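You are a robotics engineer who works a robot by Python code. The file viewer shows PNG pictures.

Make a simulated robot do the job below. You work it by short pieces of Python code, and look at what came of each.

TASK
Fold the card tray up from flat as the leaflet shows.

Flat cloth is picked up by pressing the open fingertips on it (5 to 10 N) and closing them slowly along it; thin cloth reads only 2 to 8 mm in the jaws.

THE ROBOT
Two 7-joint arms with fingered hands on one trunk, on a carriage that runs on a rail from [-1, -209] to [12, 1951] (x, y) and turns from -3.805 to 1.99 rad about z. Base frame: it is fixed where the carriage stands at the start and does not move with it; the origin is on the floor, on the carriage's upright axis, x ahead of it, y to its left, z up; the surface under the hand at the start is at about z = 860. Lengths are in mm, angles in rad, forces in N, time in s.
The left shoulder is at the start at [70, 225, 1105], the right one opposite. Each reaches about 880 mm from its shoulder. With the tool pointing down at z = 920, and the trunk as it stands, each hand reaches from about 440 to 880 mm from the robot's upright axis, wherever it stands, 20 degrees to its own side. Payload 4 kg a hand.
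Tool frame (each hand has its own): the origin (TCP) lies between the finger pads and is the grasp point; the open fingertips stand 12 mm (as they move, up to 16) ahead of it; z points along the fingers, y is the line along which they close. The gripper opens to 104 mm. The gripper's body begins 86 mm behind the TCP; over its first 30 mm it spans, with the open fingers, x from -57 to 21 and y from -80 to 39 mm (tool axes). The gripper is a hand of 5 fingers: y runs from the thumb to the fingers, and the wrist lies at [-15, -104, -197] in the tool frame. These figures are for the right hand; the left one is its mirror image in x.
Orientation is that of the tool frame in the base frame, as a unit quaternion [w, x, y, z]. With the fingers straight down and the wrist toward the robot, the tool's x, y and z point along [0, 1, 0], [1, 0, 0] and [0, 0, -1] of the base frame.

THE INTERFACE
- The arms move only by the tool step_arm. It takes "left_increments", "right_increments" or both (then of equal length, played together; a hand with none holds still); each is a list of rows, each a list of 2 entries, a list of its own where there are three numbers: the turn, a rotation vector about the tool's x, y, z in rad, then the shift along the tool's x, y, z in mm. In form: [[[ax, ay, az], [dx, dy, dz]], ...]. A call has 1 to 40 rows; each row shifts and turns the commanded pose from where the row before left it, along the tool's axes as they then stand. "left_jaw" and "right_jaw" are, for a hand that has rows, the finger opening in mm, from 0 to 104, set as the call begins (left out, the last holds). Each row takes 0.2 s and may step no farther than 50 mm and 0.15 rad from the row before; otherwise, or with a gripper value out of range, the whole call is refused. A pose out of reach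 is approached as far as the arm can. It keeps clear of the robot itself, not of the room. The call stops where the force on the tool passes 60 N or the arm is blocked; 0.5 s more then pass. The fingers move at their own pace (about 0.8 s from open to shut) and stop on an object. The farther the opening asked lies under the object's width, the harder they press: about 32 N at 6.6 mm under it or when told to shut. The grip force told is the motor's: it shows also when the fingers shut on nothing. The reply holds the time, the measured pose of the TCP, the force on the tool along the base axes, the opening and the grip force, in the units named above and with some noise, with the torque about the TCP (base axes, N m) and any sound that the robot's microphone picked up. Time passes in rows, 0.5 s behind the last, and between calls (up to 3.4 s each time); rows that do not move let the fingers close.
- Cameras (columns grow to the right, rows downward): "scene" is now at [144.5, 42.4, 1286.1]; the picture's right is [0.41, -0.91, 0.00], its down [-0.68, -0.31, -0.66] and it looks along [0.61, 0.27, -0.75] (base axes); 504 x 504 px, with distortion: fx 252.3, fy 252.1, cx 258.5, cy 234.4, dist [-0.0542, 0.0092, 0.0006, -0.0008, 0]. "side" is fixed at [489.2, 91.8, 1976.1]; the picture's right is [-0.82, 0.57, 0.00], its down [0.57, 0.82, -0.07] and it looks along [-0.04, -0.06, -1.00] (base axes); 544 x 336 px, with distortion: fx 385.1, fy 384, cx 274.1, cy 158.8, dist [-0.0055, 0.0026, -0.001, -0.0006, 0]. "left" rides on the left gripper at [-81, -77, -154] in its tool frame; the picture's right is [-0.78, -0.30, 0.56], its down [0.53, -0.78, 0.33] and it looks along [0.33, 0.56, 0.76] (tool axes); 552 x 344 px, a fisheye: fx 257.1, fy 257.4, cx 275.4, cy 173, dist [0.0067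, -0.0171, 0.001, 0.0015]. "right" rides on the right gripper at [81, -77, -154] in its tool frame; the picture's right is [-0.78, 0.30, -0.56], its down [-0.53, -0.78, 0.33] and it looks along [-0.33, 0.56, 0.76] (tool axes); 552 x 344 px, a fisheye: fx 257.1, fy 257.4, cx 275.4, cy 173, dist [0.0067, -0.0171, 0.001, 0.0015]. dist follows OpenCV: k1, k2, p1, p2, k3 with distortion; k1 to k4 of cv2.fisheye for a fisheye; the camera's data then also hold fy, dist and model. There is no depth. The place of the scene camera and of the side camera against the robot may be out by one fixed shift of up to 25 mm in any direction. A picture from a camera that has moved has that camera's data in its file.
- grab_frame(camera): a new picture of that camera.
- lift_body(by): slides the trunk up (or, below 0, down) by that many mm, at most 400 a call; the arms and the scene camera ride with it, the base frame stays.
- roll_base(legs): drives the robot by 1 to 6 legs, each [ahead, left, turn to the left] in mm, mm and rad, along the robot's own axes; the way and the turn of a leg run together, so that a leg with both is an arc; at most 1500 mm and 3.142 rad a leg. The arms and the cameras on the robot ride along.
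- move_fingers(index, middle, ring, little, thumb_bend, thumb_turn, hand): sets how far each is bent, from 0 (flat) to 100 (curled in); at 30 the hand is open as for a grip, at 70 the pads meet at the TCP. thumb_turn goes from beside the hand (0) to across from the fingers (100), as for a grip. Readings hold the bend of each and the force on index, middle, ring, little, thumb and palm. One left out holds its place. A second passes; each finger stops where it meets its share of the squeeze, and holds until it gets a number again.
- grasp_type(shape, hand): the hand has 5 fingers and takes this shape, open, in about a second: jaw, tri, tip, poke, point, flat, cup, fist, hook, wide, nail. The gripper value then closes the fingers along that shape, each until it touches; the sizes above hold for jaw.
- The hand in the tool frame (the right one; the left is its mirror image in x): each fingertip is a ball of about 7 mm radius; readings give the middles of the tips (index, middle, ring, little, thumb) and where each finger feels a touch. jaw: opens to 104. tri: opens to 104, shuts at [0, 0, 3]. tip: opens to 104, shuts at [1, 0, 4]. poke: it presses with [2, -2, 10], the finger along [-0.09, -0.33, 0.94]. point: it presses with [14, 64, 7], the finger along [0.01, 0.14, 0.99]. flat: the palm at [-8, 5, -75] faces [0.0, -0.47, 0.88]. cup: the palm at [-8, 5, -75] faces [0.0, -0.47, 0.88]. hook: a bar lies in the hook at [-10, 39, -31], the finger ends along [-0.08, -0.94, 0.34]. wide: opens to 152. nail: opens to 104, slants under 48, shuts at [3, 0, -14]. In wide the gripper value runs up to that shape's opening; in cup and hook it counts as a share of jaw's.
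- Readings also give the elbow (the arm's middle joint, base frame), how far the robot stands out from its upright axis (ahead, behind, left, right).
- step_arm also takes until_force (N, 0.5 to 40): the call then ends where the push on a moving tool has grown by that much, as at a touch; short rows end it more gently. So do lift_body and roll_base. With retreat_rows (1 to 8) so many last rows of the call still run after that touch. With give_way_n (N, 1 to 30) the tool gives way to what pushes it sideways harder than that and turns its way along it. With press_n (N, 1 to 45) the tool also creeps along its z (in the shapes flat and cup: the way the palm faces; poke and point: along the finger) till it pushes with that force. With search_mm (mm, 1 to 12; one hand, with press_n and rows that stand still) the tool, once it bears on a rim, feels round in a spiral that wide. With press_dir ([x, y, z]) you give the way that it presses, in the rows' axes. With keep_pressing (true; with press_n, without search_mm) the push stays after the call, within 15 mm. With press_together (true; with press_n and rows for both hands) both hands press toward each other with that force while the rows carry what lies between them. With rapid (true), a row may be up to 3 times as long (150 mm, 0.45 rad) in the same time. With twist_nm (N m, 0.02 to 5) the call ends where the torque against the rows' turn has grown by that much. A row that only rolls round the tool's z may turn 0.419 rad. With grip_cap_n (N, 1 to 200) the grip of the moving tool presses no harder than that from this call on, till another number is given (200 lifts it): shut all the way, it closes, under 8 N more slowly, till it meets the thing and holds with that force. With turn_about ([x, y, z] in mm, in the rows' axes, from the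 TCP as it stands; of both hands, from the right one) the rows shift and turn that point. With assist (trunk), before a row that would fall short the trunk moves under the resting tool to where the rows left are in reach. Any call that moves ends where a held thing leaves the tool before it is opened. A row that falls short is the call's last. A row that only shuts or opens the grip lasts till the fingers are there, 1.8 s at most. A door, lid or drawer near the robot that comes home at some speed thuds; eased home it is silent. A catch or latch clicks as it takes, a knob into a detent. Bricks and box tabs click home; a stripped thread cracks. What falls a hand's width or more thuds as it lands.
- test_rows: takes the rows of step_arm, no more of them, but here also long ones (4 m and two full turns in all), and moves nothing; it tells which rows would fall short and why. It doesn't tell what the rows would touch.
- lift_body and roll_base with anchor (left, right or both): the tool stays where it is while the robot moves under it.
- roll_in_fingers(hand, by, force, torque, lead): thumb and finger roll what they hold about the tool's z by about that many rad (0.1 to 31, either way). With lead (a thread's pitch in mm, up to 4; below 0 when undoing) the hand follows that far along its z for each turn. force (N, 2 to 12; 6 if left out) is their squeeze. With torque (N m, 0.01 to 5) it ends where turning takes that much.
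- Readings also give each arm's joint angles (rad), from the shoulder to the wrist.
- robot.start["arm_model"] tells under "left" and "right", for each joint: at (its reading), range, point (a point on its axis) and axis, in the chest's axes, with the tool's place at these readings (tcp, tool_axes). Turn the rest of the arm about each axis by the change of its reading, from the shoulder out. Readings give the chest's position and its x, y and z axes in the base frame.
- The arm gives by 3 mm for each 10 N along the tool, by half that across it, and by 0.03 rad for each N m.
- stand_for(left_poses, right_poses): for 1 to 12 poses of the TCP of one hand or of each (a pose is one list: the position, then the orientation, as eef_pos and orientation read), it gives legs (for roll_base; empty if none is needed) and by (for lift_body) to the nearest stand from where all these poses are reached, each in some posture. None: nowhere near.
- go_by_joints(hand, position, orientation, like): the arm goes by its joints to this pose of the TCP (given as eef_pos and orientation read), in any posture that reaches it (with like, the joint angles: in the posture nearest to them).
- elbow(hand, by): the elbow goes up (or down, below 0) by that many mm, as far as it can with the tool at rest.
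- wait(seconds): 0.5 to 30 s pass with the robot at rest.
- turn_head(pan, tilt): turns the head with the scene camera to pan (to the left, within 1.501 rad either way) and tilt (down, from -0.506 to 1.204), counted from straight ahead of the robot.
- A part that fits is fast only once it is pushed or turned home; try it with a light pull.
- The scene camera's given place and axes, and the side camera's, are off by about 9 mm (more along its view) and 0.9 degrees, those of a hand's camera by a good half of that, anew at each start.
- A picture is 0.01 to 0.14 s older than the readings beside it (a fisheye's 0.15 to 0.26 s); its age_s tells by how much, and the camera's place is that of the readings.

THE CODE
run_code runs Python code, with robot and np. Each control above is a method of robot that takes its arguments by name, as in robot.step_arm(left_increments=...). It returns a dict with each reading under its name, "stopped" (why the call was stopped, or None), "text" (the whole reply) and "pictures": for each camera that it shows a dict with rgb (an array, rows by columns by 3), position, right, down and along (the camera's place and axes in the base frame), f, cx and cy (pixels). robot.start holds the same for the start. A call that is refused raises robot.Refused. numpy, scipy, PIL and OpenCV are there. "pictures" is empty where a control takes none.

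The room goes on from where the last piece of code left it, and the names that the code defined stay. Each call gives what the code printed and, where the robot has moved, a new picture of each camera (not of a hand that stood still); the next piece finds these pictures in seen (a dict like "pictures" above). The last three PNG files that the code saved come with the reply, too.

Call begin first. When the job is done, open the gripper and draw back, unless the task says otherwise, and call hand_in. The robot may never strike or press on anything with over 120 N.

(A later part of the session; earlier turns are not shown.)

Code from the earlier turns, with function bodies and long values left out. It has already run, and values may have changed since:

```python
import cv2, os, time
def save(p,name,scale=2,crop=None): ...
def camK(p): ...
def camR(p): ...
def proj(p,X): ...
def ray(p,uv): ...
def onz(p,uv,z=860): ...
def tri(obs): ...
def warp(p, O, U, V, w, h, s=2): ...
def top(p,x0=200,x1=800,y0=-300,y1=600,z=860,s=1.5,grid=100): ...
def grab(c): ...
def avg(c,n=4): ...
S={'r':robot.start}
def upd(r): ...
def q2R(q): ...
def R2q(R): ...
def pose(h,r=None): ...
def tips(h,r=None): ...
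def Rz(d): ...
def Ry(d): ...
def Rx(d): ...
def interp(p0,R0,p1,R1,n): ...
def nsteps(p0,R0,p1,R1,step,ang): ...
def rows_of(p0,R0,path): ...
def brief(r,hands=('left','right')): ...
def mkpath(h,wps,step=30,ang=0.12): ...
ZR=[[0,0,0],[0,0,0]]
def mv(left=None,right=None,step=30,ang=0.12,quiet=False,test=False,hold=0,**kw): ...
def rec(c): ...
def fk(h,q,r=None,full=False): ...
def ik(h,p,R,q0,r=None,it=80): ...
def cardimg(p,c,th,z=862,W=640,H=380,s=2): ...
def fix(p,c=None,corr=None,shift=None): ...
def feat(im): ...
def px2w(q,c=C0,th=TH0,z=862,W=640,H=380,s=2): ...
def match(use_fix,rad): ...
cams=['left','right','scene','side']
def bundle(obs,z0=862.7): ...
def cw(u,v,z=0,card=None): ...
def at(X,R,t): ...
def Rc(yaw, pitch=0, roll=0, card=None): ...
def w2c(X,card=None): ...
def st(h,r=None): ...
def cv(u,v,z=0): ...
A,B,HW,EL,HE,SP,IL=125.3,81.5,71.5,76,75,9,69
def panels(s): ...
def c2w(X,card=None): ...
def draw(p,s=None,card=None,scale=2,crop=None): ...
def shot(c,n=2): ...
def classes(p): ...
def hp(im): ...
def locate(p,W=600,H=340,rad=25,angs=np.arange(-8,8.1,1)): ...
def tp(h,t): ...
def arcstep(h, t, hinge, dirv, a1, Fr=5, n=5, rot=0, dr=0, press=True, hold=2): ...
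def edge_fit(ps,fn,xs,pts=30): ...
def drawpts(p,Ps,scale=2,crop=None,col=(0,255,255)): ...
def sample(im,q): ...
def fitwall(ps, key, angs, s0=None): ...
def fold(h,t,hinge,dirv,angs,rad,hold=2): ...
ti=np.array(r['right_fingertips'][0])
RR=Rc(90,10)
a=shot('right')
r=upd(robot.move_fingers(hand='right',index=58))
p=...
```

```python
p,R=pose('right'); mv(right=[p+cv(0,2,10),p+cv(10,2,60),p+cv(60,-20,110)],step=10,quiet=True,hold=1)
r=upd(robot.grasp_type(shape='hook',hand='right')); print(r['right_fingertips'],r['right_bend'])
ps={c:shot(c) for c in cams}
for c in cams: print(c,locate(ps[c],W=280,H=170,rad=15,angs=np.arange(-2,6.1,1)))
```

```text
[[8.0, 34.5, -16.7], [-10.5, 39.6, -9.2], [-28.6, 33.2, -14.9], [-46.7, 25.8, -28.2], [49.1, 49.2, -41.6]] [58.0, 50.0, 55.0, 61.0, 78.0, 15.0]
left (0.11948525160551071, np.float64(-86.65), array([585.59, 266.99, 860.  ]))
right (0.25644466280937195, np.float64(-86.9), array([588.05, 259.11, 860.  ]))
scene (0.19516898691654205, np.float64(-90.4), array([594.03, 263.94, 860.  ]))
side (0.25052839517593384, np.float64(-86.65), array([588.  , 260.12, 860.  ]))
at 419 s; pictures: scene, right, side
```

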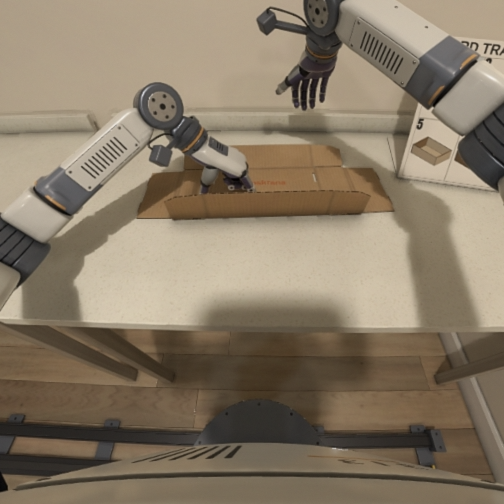

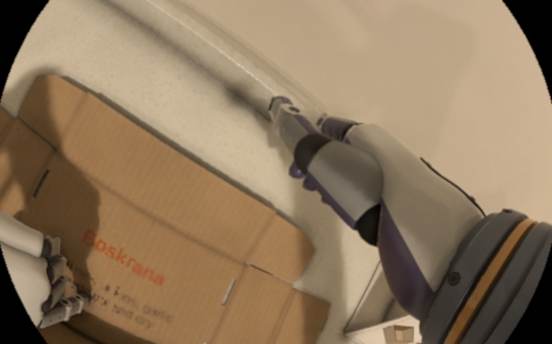

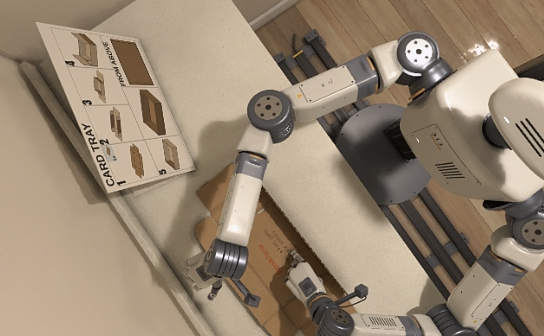

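```python
CARD={'c':np.array([587.3,260,860.]),'th':-86.7}
r=upd(robot.move_fingers(hand='right',little=25)); print(r['right_fingertips'])
ti=np.array(r['right_fingertips'][0]); RR=Rc(90,5)
mv(right=[at(cw(28,168,70),RR,ti)],quiet=True,hold=1)
mv(right=[at(cw(28,166,17.5),RR,ti)],step=5,quiet=True,hold=2,until_force=4); st('right')
mv(right=[at(cw(28,140,17.5),RR,ti)],step=3,quiet=True,hold=2,until_force=6); st('right')
a=shot('right')
if not S['r']['stopped']: fold('right',ti,(0,81.5,2),(0,1),(24,38,52,66),58)
st('left'); save(a,'a.png',2)
```

```text
[[8.2, 34.2, -16.1], [-10.5, 36.0, -9.2], [-28.2, 31.3, -16.5], [-43.8, 26.1, -20.3], [49.1, 47.5, -41.8]]
right tcp=[ 35.5 129.4   4.1] idx=[ 27.4 164.8  17.3] thb=[-13.4 180.3  41.8] F=[ 0.1  0.1 -0.5] ff=[0.1, 0.0, 0.0, 0.0, 0.0, 0.0] touch=None 
right tcp=[ 36.  105.3   5.7] idx=[ 27.9 140.8  18.8] thb=[-13.  156.3  43.3] F=[-0.1  0.7 -0.2] ff=[0.4, 0.0, 0.8, 0.1, 0.1, 0.1] touch=[[9.3, 29.4, -21.9], None, [-30.3, 43.1, -28.7], None, None] 
a=24.5 r=56.4 Fr=2.3 Ft=-2.6 ff=[1.2, 0.0, 1.7, 0.3, 0.1, 0.0] touch=[[8.9, 31.1, -21.2], None, [-28.4, 30.0, -20.4], None, None] 
a=35.8 r=57.7 Fr=-1.9 Ft=-4.4 ff=[1.9, 0.0, 2.6, 0.0, 0.1, 0.1] touch=[[9.2, 30.6, -20.4], None, [-28.8, 29.8, -17.6], None, None] 
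a=53.0 r=59.4 Fr=-2.2 Ft=-5.6 ff=[2.5, 0.0, 2.7, 0.1, 0.0, 0.0] touch=[[7.6, 29.2, -18.3], None, [-28.2, 29.8, -17.2], None, None] 
a=65.1 r=56.7 Fr=-2.4 Ft=-5.4 ff=[2.4, 0.0, 2.7, 0.0, 0.1, 0.0] touch=[[9.1, 29.7, -17.4], None, [-28.0, 28.3, -16.5], None, None] 
left tcp=[-82.2 -31.9  10.6] idx=[-26.  -33.8   7.8] thb=[-140.3  -30.6    9.3] F=[ 2.  -3.2 21.8] ff=[12.4, 0.1, 0.1, 0.0, 8.1, 0.1] touch=[[-2.1, 59.4, 8.0], None, None, None, [-1.6, -62.7, 8.0]]
at 436 s; pictures: scene, right, side, a.png
```

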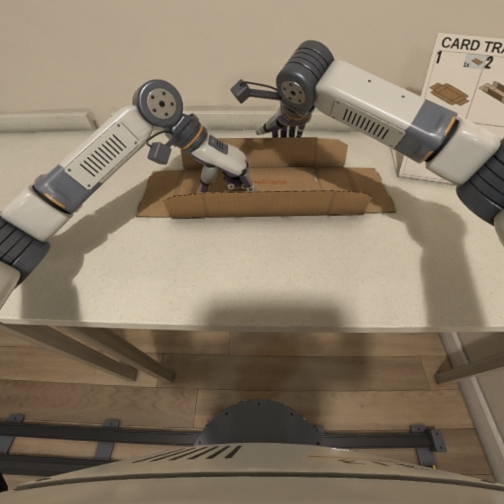

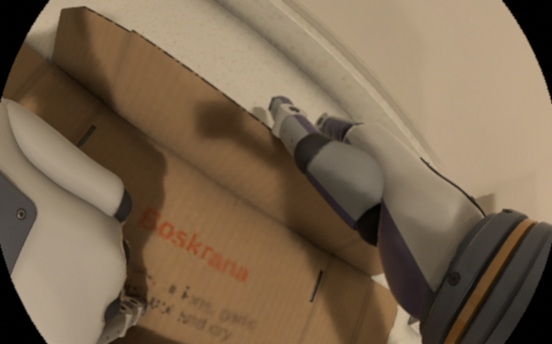

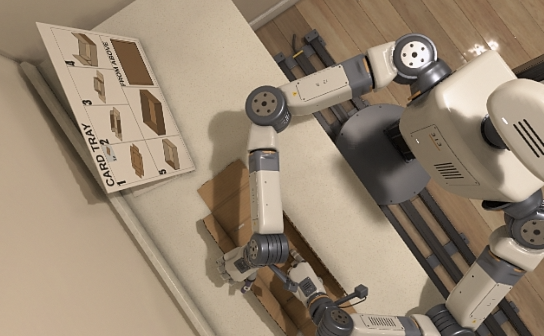

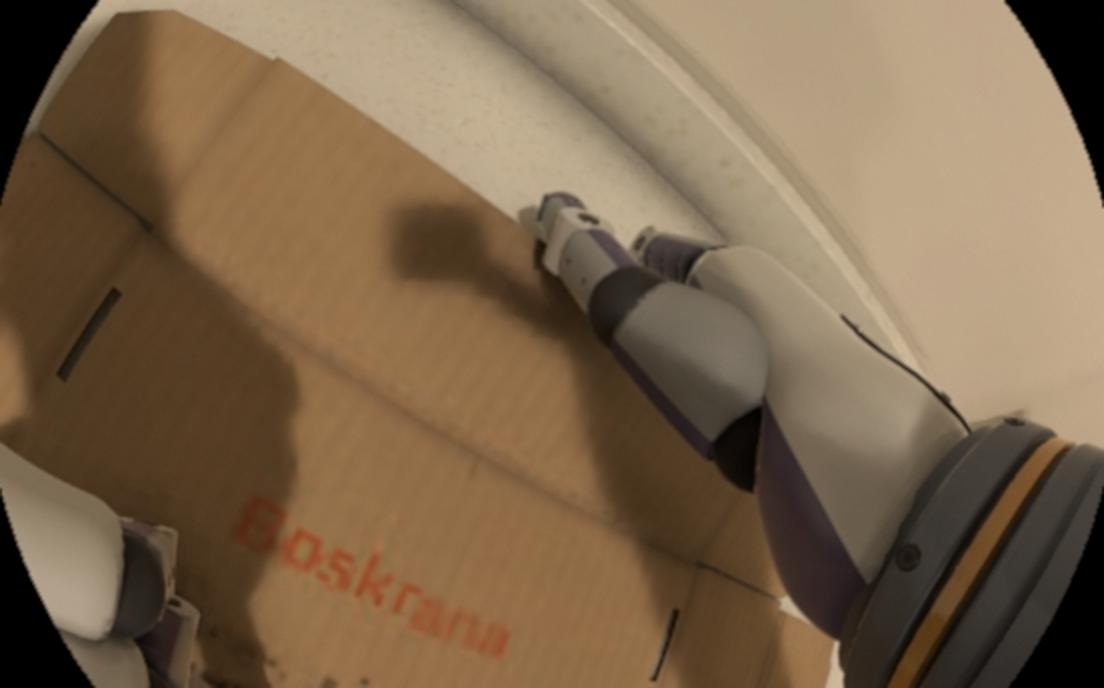

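```python
ST={'far':73,'near':87}
ps={c:shot(c) for c in cams}
for c in cams: print(c,locate(ps[c],W=280,H=170,rad=15,angs=np.arange(-4,2.1,1)))
print(fitwall([ps['right'],ps['left'],ps['scene']],'near',np.arange(70,105,.5)))
fold('right',ti,(0,81.5,2),(0,1),(82,97,110,118),60)
a=shot('right');b=shot('left'); st('left')
ST['far']=127
save(np.hstack([draw(b,scale=1.5),draw(a,scale=1.5)]),'a.png',1)
```

```text
left (0.1130334660410881, np.float64(-87.7), array([585.02, 266.91, 860.  ]))
right (0.18538898229599, np.float64(-85.2), array([585.39, 258.84, 860.  ]))
scene (0.17246122658252716, np.float64(-91.45), array([593.37, 262.85, 860.  ]))
side (0.0856776237487793, np.float64(-87.45), array([586.35, 258.96, 860.  ]))
[('right', 104.5, 184763.0), ('left', 87.0, 4.1), ('scene', 89.0, 2.1)]
a=82.1 r=63.4 Fr=-1.9 Ft=-3.7 ff=[1.5, 0.1, 2.1, 0.0, 0.1, 0.1] touch=[[9.6, 29.4, -15.5], None, [-27.4, 27.9, -15.7], None, None] 
a=97.5 r=59.5 Fr=0.3 Ft=-4.3 ff=[1.8, 0.3, 1.9, 0.0, 0.0, 0.0] touch=[[11.0, 30.2, -10.4], None, [-29.8, 28.9, -10.6], None, None] 
a=108.2 r=59.8 Fr=-1.4 Ft=-5.3 ff=[1.4, 1.3, 2.0, 0.0, 0.0, 0.0] touch=[[12.9, 30.9, -9.0], [-5.7, 34.0, -2.6], [-31.8, 29.7, -8.3], None, None] 
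a=118.8 r=62.1 Fr=-1.1 Ft=-5.2 ff=[1.1, 2.9, 0.7, 0.0, 0.0, 0.0] touch=[[11.2, 30.0, -8.5], [-6.7, 33.8, -4.1], [-31.4, 29.6, -7.7], None, None] 
left tcp=[-82.1 -31.8  10.5] idx=[-26.8 -33.    6.8] thb=[-140.1  -30.4    9. ] F=[ 1.9 -2.4 21.8] ff=[12.8, 0.1, 0.0, 0.1, 9.2, 0.0] touch=[[-1.9, 59.1, 7.9], None, None, None, [-1.8, -62.2, 7.8]]
at 448 s; pictures: scene, right, left, side, a.png
```

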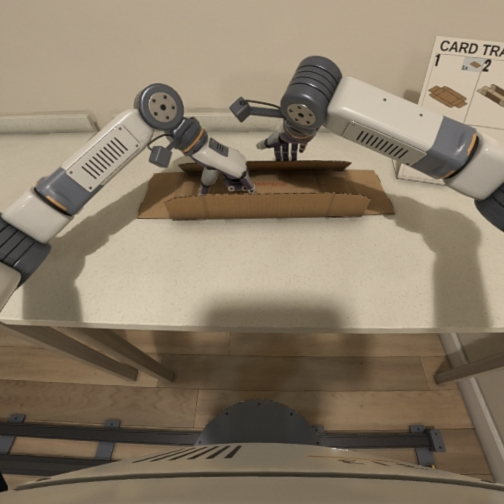

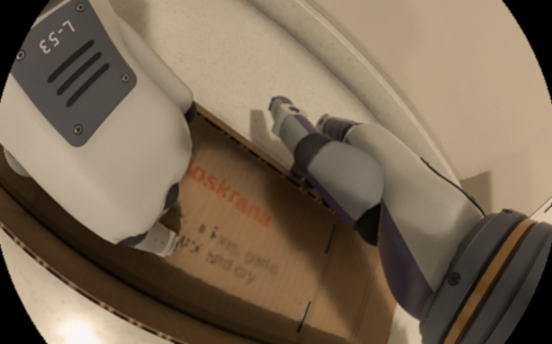

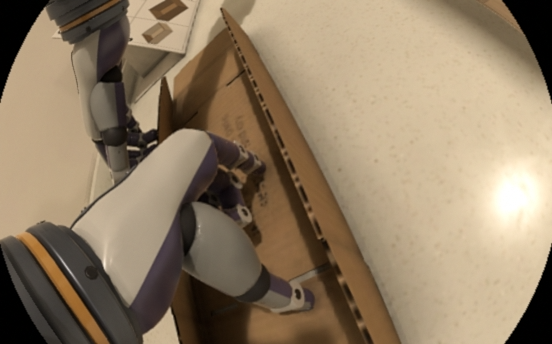

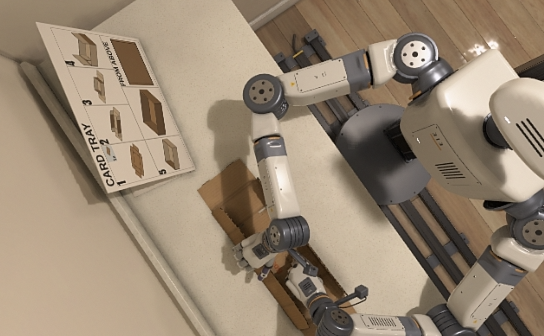

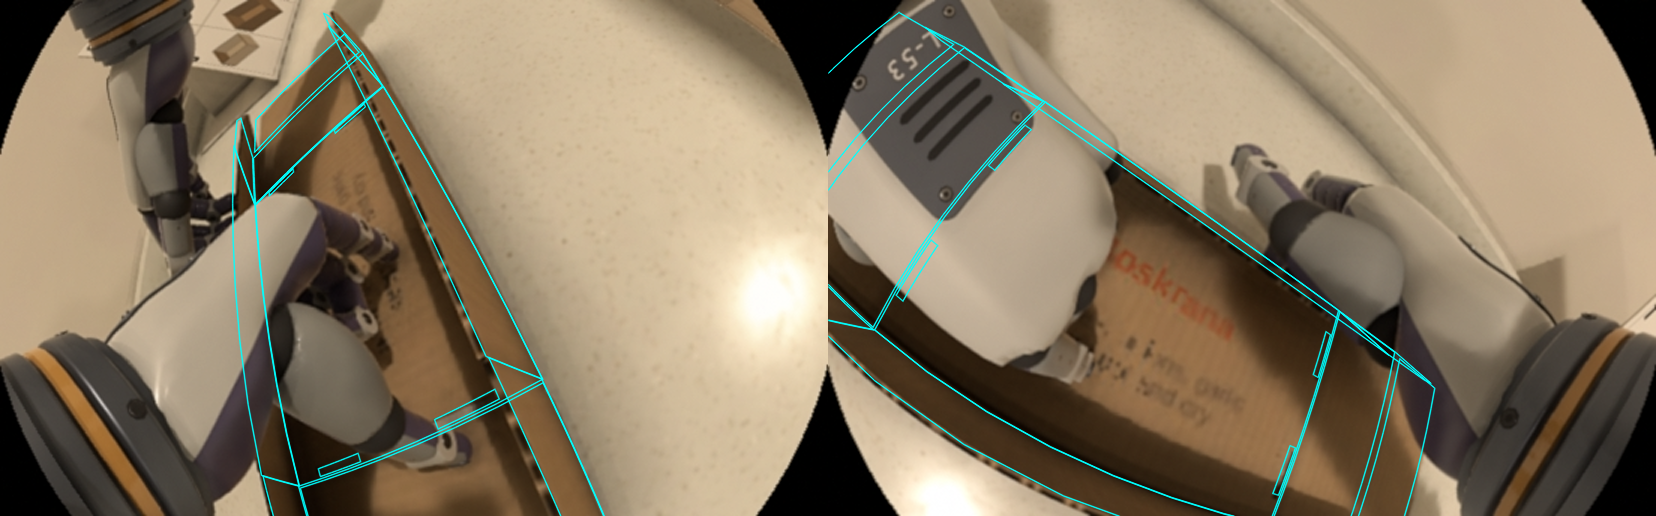

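```python
fold('right',ti,(0,81.5,2),(0,1),(121.5,),60,hold=3)
fold('right',ti,(0,81.5,2),(0,1),(105,88,72),60)
p,R=pose('right'); mv(right=[p+cv(0,8,10),p+cv(10,8,70),(cw(180,-40,170),Rc(150))],step=15,quiet=True)
p,R=pose('left'); mv(left=[p+[0,0,40],p+cv(0,20,130),(cw(-180,-40,170),Rc(30))],step=15,quiet=True,hold=2)
ps={c:shot(c) for c in cams}
for c in cams: print(c,locate(ps[c],W=280,H=170,rad=15,angs=np.arange(-4,2.1,1)))
```

```text
a=121.3 r=61.1 Fr=0.6 Ft=-4.2 ff=[0.2, 2.9, 1.0, 0.0, 0.1, 0.1] touch=[None, [-8.6, 32.6, -4.9], [-32.7, 27.0, -9.4], None, None] 
a=106.7 r=57.6 Fr=1.1 Ft=-2.1 ff=[0.1, 0.1, 1.5, 0.0, 0.1, 0.0] touch=[None, None, [-31.7, 27.8, -8.6], None, None] 
a=88.6 r=58.2 Fr=0.1 Ft=-0.2 ff=[0.1, 0.0, 0.0, 0.0, 0.0, 0.0] touch=None 
a=72.0 r=59.4 Fr=0.3 Ft=-0.1 ff=[0.1, 0.0, 0.0, 0.1, 0.1, 0.1] touch=None 
left (0.3719765245914459, np.float64(-87.7), array([585.22, 261.92, 860.  ]))
right (0.47219711542129517, np.float64(-87.95), array([586.34, 258.96, 860.  ]))
scene (0.45613303780555725, np.float64(-87.95), array([589.26, 261.07, 860.  ]))
side (0.49414128065109253, np.float64(-87.7), array([587.3, 260. , 860. ]))
at 466 s; pictures: scene, right, left, side
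```

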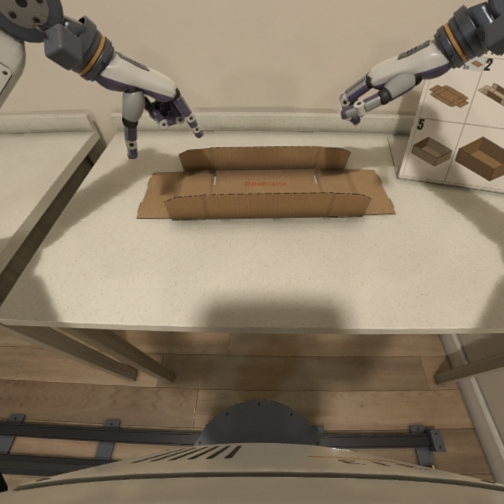

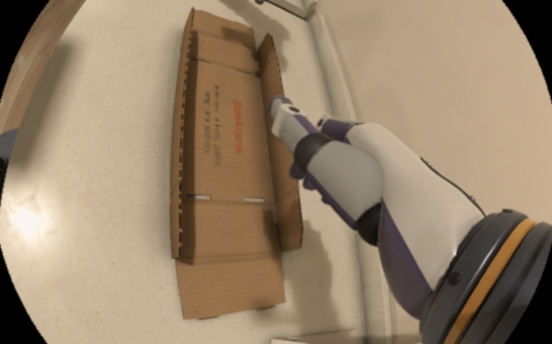

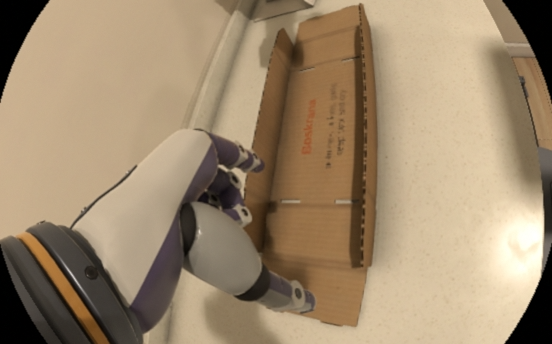

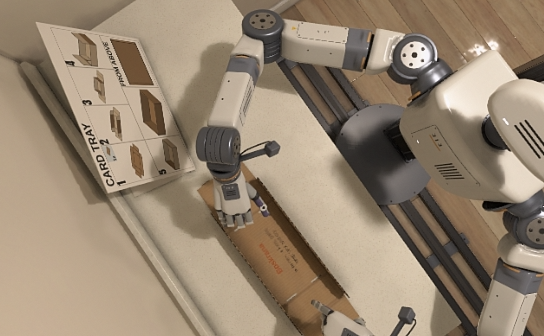

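```python
def rect(p,z,u0=-300,u1=300,v0=-120,v1=120,s=2.5,grid=True):
    im=warp(p,cw(u0,v1,z),cv(1,0),cv(0,-1),u1-u0,v1-v0,s).copy()
    if grid:
        for u in (-125.3,125.3): cv2.line(im,(int((u-u0)*s),0),(int((u-u0)*s),im.shape[0]),(0,255,255),1)
        for v in (-81.5,81.5):
            for u in np.arange(u0,u1,25): cv2.line(im,(int((u-u0)*s),int((v1-v)*s)),(int((u+8-u0)*s),int((v1-v)*s)),(0,255,255),1)
    return im
C_=dict(CARD)
for c in ('left','right','scene','side'):
    CARD=C_; _,th,cc=locate(ps[c],W=280,H=170,rad=15,angs=np.arange(-4,2.1,1)); CARD={'c':cc,'th':th}
    print(fitwall([ps[c]],'near',np.arange(70,105,.5)),fitwall([ps[c]],'far',np.arange(70,105,.5)))
CARD={'c':np.array([586.5,260,860.]),'th':-87.8}
ST={'far':88,'near':87}
save(np.vstack([rect(ps['left'],73.5),rect(ps['right'],73.5)]),'a.png',1)
```

```text
[('left', 88.0, 11.4)] [('left', 98.5, 1.8)]
[('right', 87.5, 10.2)] [('right', 77.0, 1.1)]
[('scene', 87.0, 8.0)] [('scene', 98.0, 12.8)]
[('side', 87.0, 9.1)] [('side', 98.0, 11.9)]
at 466 s; pictures: a.png
```

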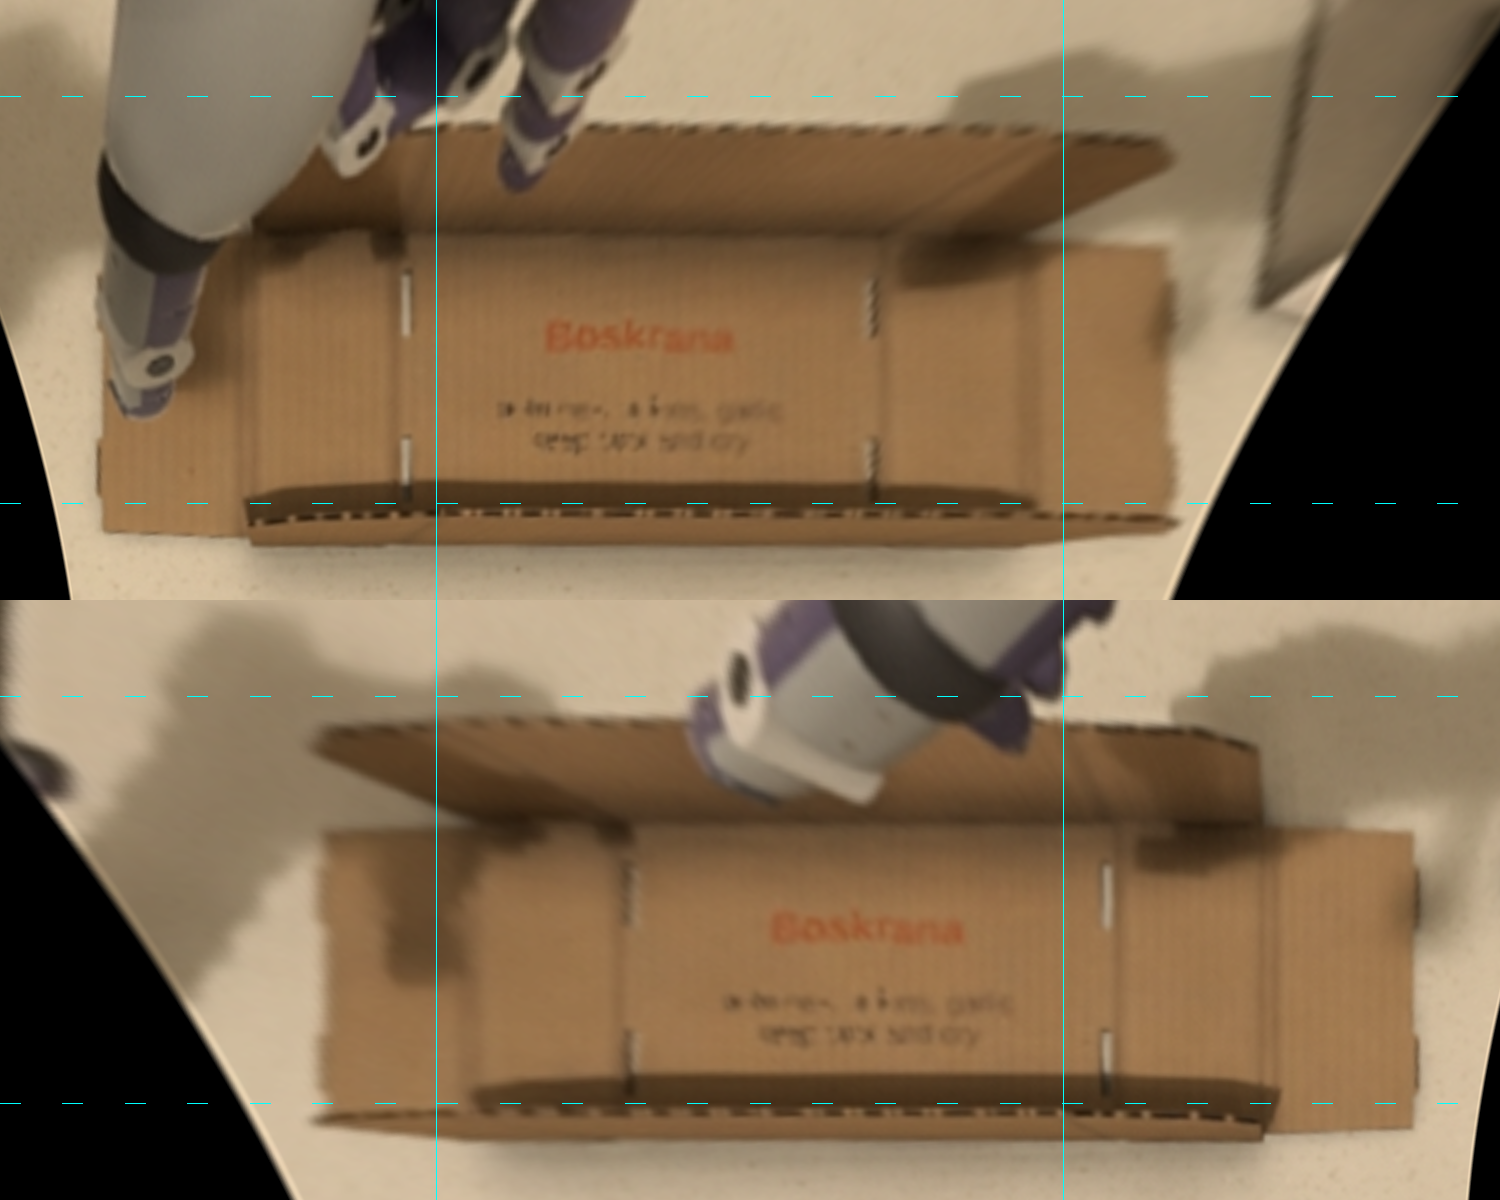

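```python
ST={'far':98,'near':87}
def hold(h,u,v,yaw,N=20,pitch=0,zs=110):
    R=Rc(yaw,pitch); p,_=pose(h)
    mv(**{h:[(cw(u,v,max(zs,20)),R)]},quiet=True)
    mv(**{h:[(cw(u,v,19),R)]},step=15,quiet=True,hold=1)
    p,_=pose(h); mv(**{h:[p+[0,0,-15]]},step=3,until_force=3,quiet=True)
    r=upd(robot.step_arm(**{h+'_increments':[ZR]*7},press_n=N,keep_pressing=True)); st(h)
r=upd(robot.grasp_type(shape='tip',hand='right')); tj=np.array(r['right_fingertips'][4]); print(r['right_fingertips'])
hold('left',-82,-22,0,N=12)
RR=Rc(90,0)
mv(right=[at(cw(45,48,130),RR,tj),at(cw(45,48,60),RR,tj)],step=15,quiet=True,hold=1); st('right')
for v in (66,74,82.5):
    mv(right=[at(cw(45,v,60),RR,tj)],step=3,quiet=True,hold=3); st('right')
print(fitwall([shot('scene'),shot('side')],'far',np.arange(70,105,.5)))
mv(right=[at(cw(45,60,60),RR,tj),at(cw(45,58,130),RR,tj),(cw(180,-40,170),Rc(150))],step=10,quiet=True,hold=2)
ps={c:shot(c) for c in cams}
for c in cams: print(c,locate(ps[c],W=280,H=170,rad=15,angs=np.arange(-2,2.1,1)),fitwall([ps[c]],'near',np.arange(70,105,.5)),fitwall([ps[c]],'far',np.arange(70,105,.5)))
```

```text
[[1.3, 55.9, 2.8], [-9.0, -2.0, -42.2], [-24.7, -6.2, -50.9], [-36.7, -9.1, -56.0], [5.7, -53.1, 4.5]]
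left tcp=[-79.5 -22.8  10.6] idx=[-24.2 -22.8   8. ] thb=[-138.1  -23.1    9.3] F=[ 0.4  0.2 10. ] ff=[7.3, 0.0, 0.0, 0.0, 5.2, 0.0] touch=[[-1.7, 57.5, 8.3], None, None, None, [-1.4, -63.0, 6.6]] 
right tcp=[50.2 99.7 65.4] idx=[ 49.8 158.2  63. ] thb=[49.7 39.7 64. ] F=[ 1.  -0.6 -1.5] ff=[0.1, 0.0, 0.1, 0.0, 0.0, 0.0] touch=None 
right tcp=[ 50.2 120.   65.1] idx=[ 49.9 178.5  63.2] thb=[49.8 60.  63.1] F=[-0.  -0.   0.1] ff=[0.0, 0.0, 0.1, 0.0, 0.1, 0.0] touch=None 
right tcp=[ 51.9 128.2  62.8] idx=[ 51.5 186.7  60.4] thb=[50.6 68.5 61.4] F=[ 0.1 -0.4  0.1] ff=[0.1, 0.0, 0.0, 0.0, 0.0, 0.0] touch=None 
right tcp=[ 50.  134.4  65.8] idx=[ 49.5 192.9  63.3] thb=[51.  75.4 64.4] F=[ 0.4 -0.6  0. ] ff=[0.1, 0.0, 0.0, 0.1, 0.8, 0.1] touch=[None, None, None, None, [1.1, -47.6, -8.4]] 
[('scene', 83.0, 1.1), ('side', 83.5, 1.3)]
left (0.1584223508834839, np.float64(-87.8), array([582.31, 264.84, 860.  ])) [('left', 85.5, 10.8)] [('left', 86.5, 1.2)]
right (0.300527960062027, np.float64(-87.8), array([587.46, 261.04, 860.  ])) [('right', 88.5, 9.6)] [('right', 85.0, 1.8)]
scene (0.21452341973781586, np.float64(-88.3), array([590.47, 261.12, 860.  ])) [('scene', 89.5, 3.4)] [('scene', 85.5, 1.6)]
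side (0.31192895770072937, np.float64(-87.55), array([586.54, 259.  , 860.  ])) [('side', 88.0, 9.1)] [('side', 86.0, 12.1)]
at 495 s; pictures: scene, right, left, side
```

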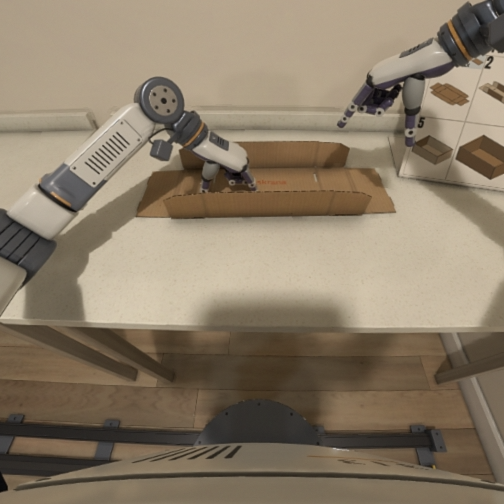

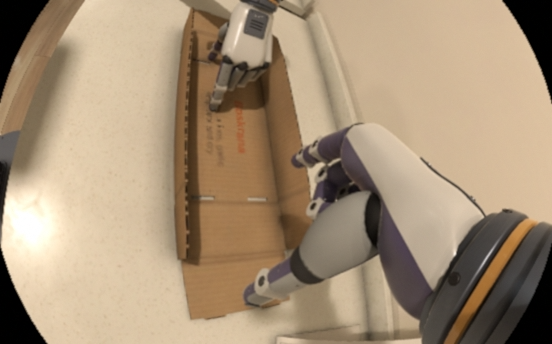

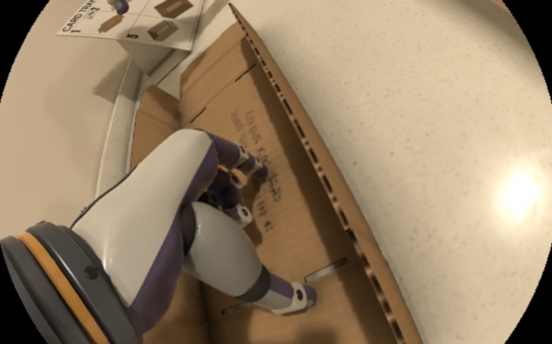

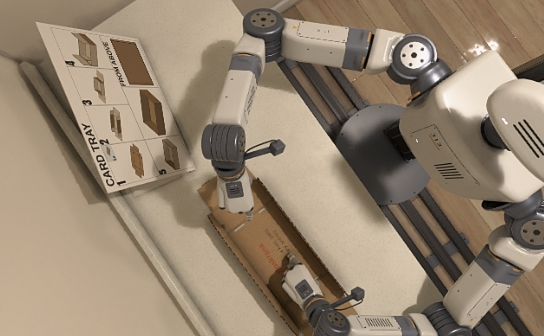

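```python
ST={'far':86,'near':88}
p,R=pose('left'); mv(left=[p+[0,0,40],p+cv(0,20,130),(cw(-230,-40,170),Rc(30))],step=20,quiet=True)
RR=Rc(90,0)
mv(right=[(cw(0,-83.5,120),RR)],quiet=True,right_jaw=40,hold=2)
mv(right=[(cw(0,-83.5,60),RR)],step=8,quiet=True,hold=1,until_force=4); st('right')
r=upd(robot.step_arm(right_increments=[ZR]*6,right_jaw=0,grip_cap_n=6)); st('right'); print(r['right_opening'],r['right_grip_force'])
p,R=pose('right'); mv(right=[p+cv(-50,0,0)],step=5,quiet=True,hold=2); st('right')
r=upd(robot.step_arm(right_increments=[ZR]*5,right_jaw=40,grip_cap_n=200)); st('right')
p,R=pose('right'); mv(right=[p+[0,0,70],(cw(130,-60,170),Rc(150))],step=15,quiet=True)
r=upd(robot.roll_base(legs=[[0,40,0]])); print(r['robot x, y, heading'])
r=upd(robot.grasp_type(shape='point',hand='right'))
r=upd(robot.wait(seconds=1)); print(r['right_fingertips'],r['right_bend'])
CARD={'c':cw(-50,0),'th':CARD['th']}
def measure(keys=('near','far'),rad=15,da=3,which=cams,set_=True):
    global CARD
    ps={c:shot(c) for c in which}; res=[]; C_=CARD
    for c in which:
        CARD=C_; sc,th,cc=locate(ps[c],W=280,H=170,rad=rad,angs=np.arange(-da,da+.1,1)); CARD={'c':cc,'th':th}
        print(c,round(sc,2),round(th,2),cc[:2],[(k,)+fitwall([ps[c]],k,np.arange(70,105,.5))[0][1:] for k in keys]); res.append((sc,th,cc))
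    CARD=C_; w=np.array([max(r[0]-0.2,0)**2 for r in res])
    if set_ and w.sum()>0.005:
        w/=w.sum(); CARD={'c':sum(wi*r[2] for wi,r in zip(w,res)),'th':float(sum(wi*r[1] for wi,r in zip(w,res)))}
    print(CARD); return ps
ps=measure(da=5)
```

```text
right tcp=[ -1.4 -82.4  59.1] idx=[ -1.1 -54.8  55.1] thb=[  -1.  -109.7   56. ] F=[0.3 0.5 0.2] ff=[0.0, 0.0, 0.0, 0.0, 0.0, 0.0] touch=None 
right tcp=[ -1.3 -82.5  59.1] idx=[ -4.4 -74.2  54.8] thb=[ -1.4 -87.2  55.4] F=[ 0.1 -0.2  0.2] ff=[5.7, 0.0, 0.1, 0.0, 5.8, 0.1] touch=[[1.2, 3.6, 4.3], None, None, None, [-0.4, 0.5, 3.3]] 
0.0 6.0
right tcp=[-51.3 -81.5  60.3] idx=[-54.4 -73.2  56. ] thb=[-52.3 -86.8  57.6] F=[ 0.3  0.1 -0.4] ff=[5.5, 0.0, 0.0, 0.0, 5.4, 0.0] touch=[[1.8, 4.1, 4.0], None, None, None, [0.1, -0.3, 3.4]] 
right tcp=[-51.3 -81.5  60.4] idx=[-51.5 -54.3  57.2] thb=[ -51.1 -109.5   58.3] F=[-0.2  0.  -0. ] ff=[0.0, 0.0, 0.1, 0.1, 0.0, 0.0] touch=None 
[2.1, 314.1, 0.005]
[[13.9, 62.2, -0.2], [-10.5, -6.5, -56.7], [-24.7, -9.3, -62.1], [-37.6, -9.3, -67.2], [15.9, 31.1, -27.0]] [29.0, 100.0, 100.0, 100.0, 99.0, 87.0]
left 0.36 -92.3 [584.42 305.97] [('near', 90.5, 10.4), ('far', 86.0, 3.4)]
right 0.4 -92.3 [584.34 303.97] [('near', 90.5, 10.6), ('far', 81.5, 1.9)]
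scene 0.31 -92.8 [587.38 305.82] [('near', 90.0, 7.8), ('far', 88.0, 2.0)]
side 0.35 -92.3 [584.34 303.97] [('near', 90.5, 9.3), ('far', 86.0, 11.6)]
{'c': array([584.7 , 304.69, 860.  ]), 'th': -92.356104946048}
at 523 s; pictures: scene, right, left, side
```

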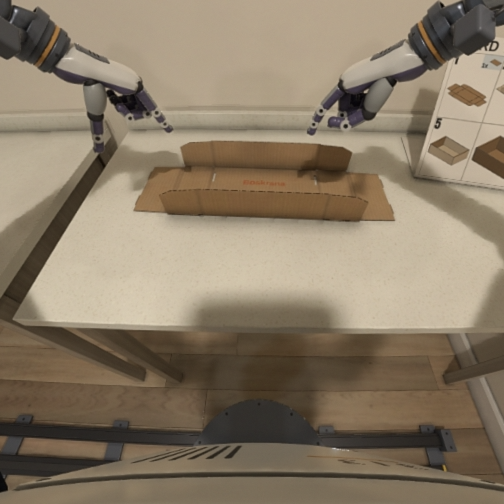

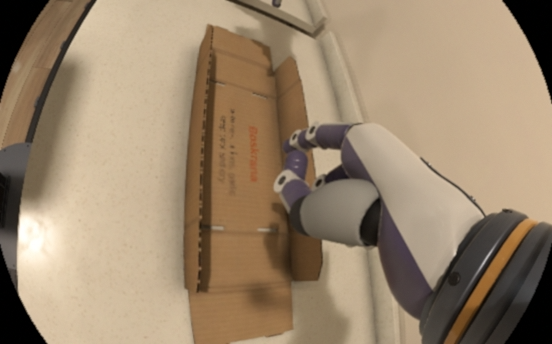

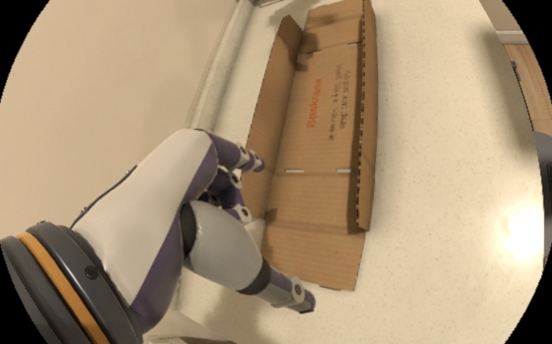

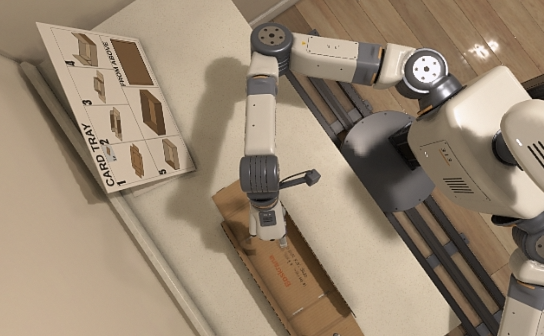

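```python
ST={'far':86,'near':90}
r=upd(robot.move_fingers(hand='right',thumb_bend=25,thumb_turn=10,index=33))
r=upd(robot.wait(seconds=1)); print(r['right_fingertips'],r['right_bend']); tir=np.array(r['right_fingertips'][0])
hold('left',-35,-18,0,N=16)
def earpt(su,sv,b,r,z):
    b=np.radians(b); return cw(su*(A+r*np.cos(b)),sv*(B-r*np.sin(b)),z)
def ear(h,t,R,su,sv,angs,r=50,z=47,hold=2):
    for b1 in angs:
        X=tp(h,t); b0=np.degrees(np.arctan2(B-sv*X[1],su*X[0]-A))
        n=max(2,int(abs(b1-b0)/4))
        rr=mv(**{h:[at(earpt(su,sv,b,r,z),R,t) for b in np.linspace(b0,b1,n+1)[1:]]},quiet=True,hold=hold)
        X=tp(h,t); F=np.array(rr[h+'_mean force'])@Rz(CARD['th'])
        print(f"b={np.degrees(np.arctan2(B-sv*X[1],su*X[0]-A)):.1f} X={X.round(1)} F={F.round(1)} ff={rr[h+'_finger forces']} touch={rr.get(h+'_touch')} {rr['stopped'] or ''}")
        if np.linalg.norm(F)>6 or max(rr[h+'_finger forces'])>7 or rr['stopped']: print('ABORT'); return False
    return True
RR=Rc(140,12)
mv(right=[at(earpt(1,-1,-25,50,130),RR,tir)],quiet=True)
mv(right=[at(earpt(1,-1,-25,50,47),RR,tir)],step=10,quiet=True,hold=1,until_force=3); st('right')
ear('right',tir,RR,1,-1,(0,20,45,70))
```

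```text
[[6.5, 55.6, 3.6], [-10.5, -6.5, -56.7], [-24.7, -9.3, -62.1], [-37.5, -10.0, -67.1], [99.7, -44.2, -57.1]] [33.0, 100.0, 100.0, 100.0, 34.0, 21.0]
left tcp=[-36.5 -17.4   9.9] idx=[ 22.4 -17.    7.7] thb=[-96.6 -17.9   9.4] F=[-1.4  0.1 13. ] ff=[7.5, 0.1, 0.0, 0.0, 8.3, 0.0] touch=[[-2.2, 62.6, 7.1], None, None, None, [-1.5, -64.0, 6.9]] 
right tcp=[ 214.1 -133.6   62.3] idx=[ 168.7 -104.1   47.6] thb=[ 166.1 -229.1  137.6] F=[-0.2  0.6  0.6] ff=[0.0, 0.0, 0.0, 0.0, 0.0, 0.0] touch=None 
b=0.9 X=[178.1 -80.6  46. ] F=[ 0.1 -0.7 -0.2] ff=[0.7, 0.0, 0.0, 0.0, 0.0, 0.0] touch=[[2.3, 63.6, -0.5], None, None, None, None] 
b=20.6 X=[170.  -64.7  46.5] F=[ 0.2 -2.7  0.8] ff=[3.8, 0.0, 0.0, 0.0, 0.1, 0.0] touch=[[1.3, 57.5, 6.0], None, None, None, None] 
b=43.5 X=[162.5 -46.2  47.6] F=[ 2.4 -5.2  2.1] ff=[4.7, 0.0, 0.1, 0.1, 0.0, 0.0] touch=[[5.7, 48.3, 11.7], None, None, None, None] 
ABORT
at 545 s; pictures: scene, right, left, side
```

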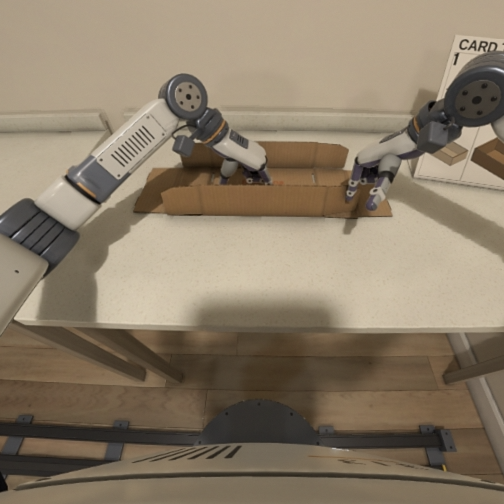

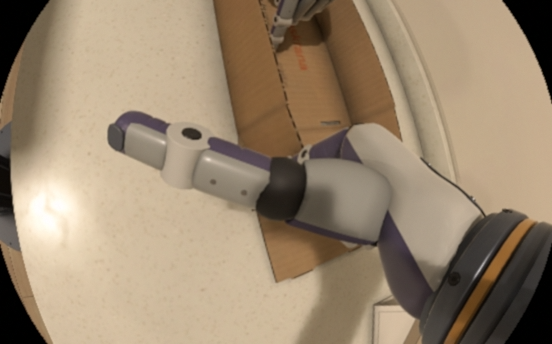

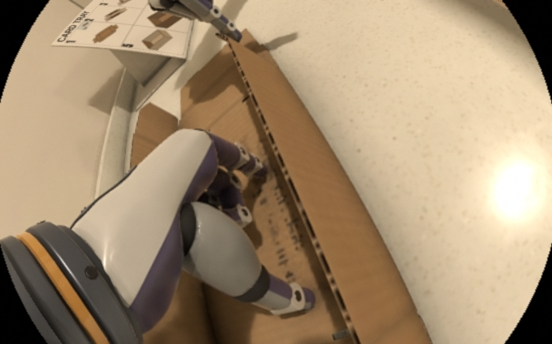

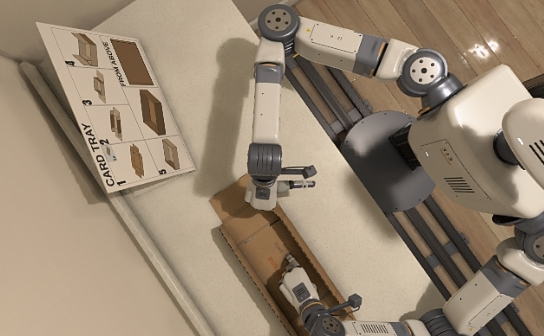

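```python
ps={c:shot(c,3) for c in cams}
print(fitwall([ps['left'],ps['right'],ps['scene']],'near',np.arange(80,135,.5)))
a=cv2.resize(ps['scene']['rgb'][120:240,290:410],None,fx=6,fy=6,interpolation=cv2.INTER_CUBIC)
b=cv2.resize(ps['left']['rgb'][0:120,180:300],None,fx=6,fy=6,interpolation=cv2.INTER_CUBIC)
save(np.hstack([a,b]),'a.png',1); save(ps['right'],'b.png',3,(150,0,450,344))
```

```text
[('left', 128.5, 2.0), ('right', 110.5, 1.7), ('scene', 129.5, 3.4)]
at 548 s; pictures: a.png, b.png
```

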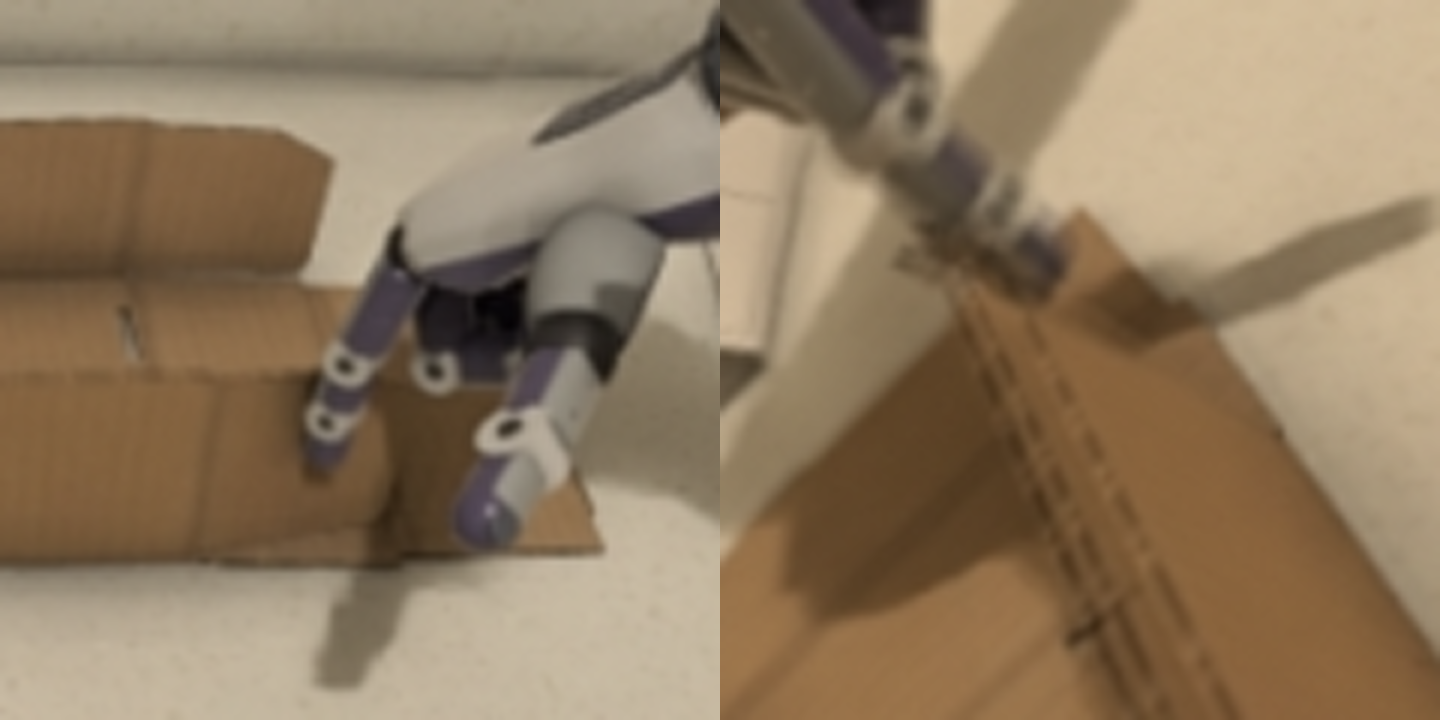

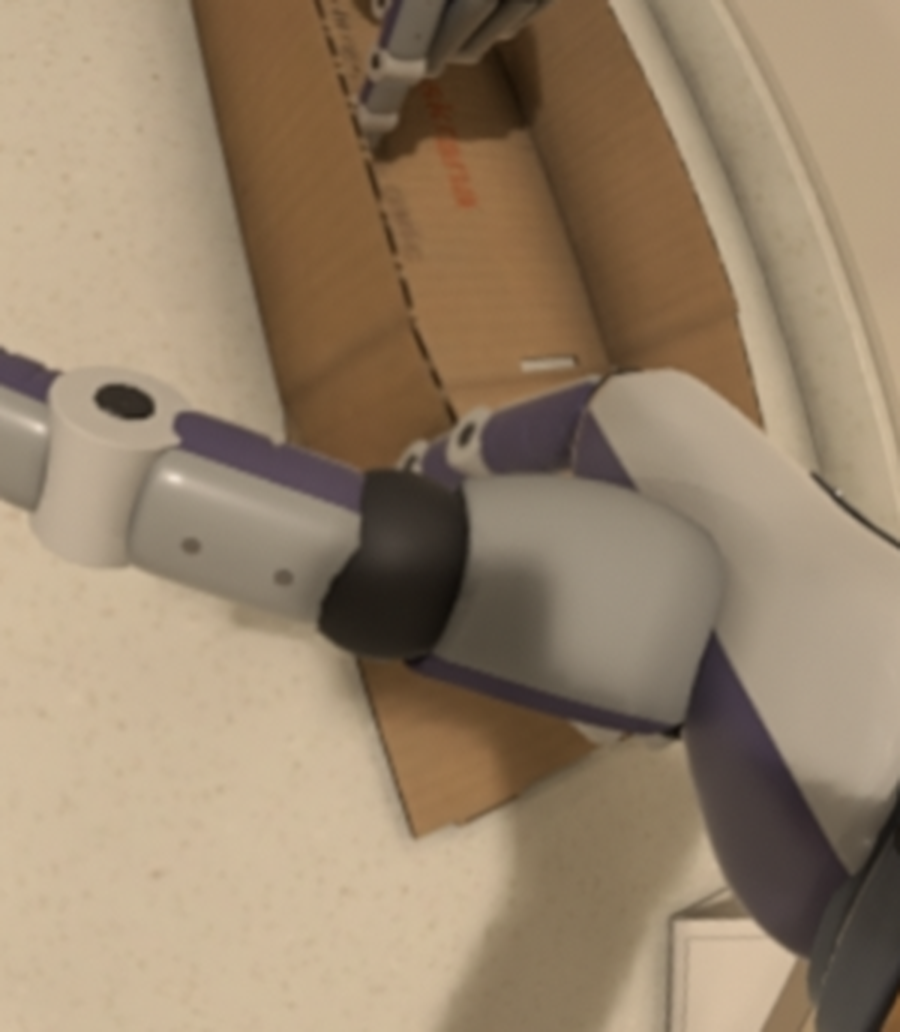

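```python
ear('right',tir,RR,1,-1,(15,-10,-28))
p,R=pose('right'); mv(right=[p+cv(5,-10,60)],step=15,quiet=True,hold=2)
ps=measure(set_=False)
X1=tri([(ps['scene'],(457,37)),(ps['side'],(108,193))]); print(X1, onz(ps['scene'],[(416,177)],860))
save(ps['scene'],'a.png',5,(140,110,420,240))
```

```text
b=17.7 X=[172.4 -66.4  46.7] F=[ 0.3  0.1 -0.6] ff=[0.0, 0.1, 0.0, 0.0, 0.0, 0.0] touch=None 
b=-10.6 X=[175.5 -90.9  46.7] F=[ 0.1 -0.   0. ] ff=[0.0, 0.0, 0.0, 0.1, 0.1, 0.0] touch=None 
b=-29.7 X=[ 168.  -105.8   47.8] F=[-0.1 -0.3  0.2] ff=[0.1, 0.1, 0.0, 0.0, 0.0, 0.0] touch=None 
left 0.11 -88.61 [579.04 290.55] [('near', 94.0, 2.2), ('far', 104.5, 1.1)]
right 0.16 -88.61 [593.6  308.91] [('near', 98.0, 5.6), ('far', 104.5, 2.0)]
scene 0.17 -88.61 [596.53 311.98] [('near', 98.5, 6.3), ('far', 85.5, 1.1)]
side 0.21 -88.61 [593.6  308.91] [('near', 98.0, 9.0), ('far', 86.5, 8.7)]
{'c': array([584.7 , 304.69, 860.  ]), 'th': -92.356104946048}
(array([ 788.9 ,  -95.99, 1120.9 ]), [array([-1.1, -0.2]), array([-0., -1.])]) [[649.23 -77.59 860.  ]]
at 558 s; pictures: scene, right, side, a.png
```

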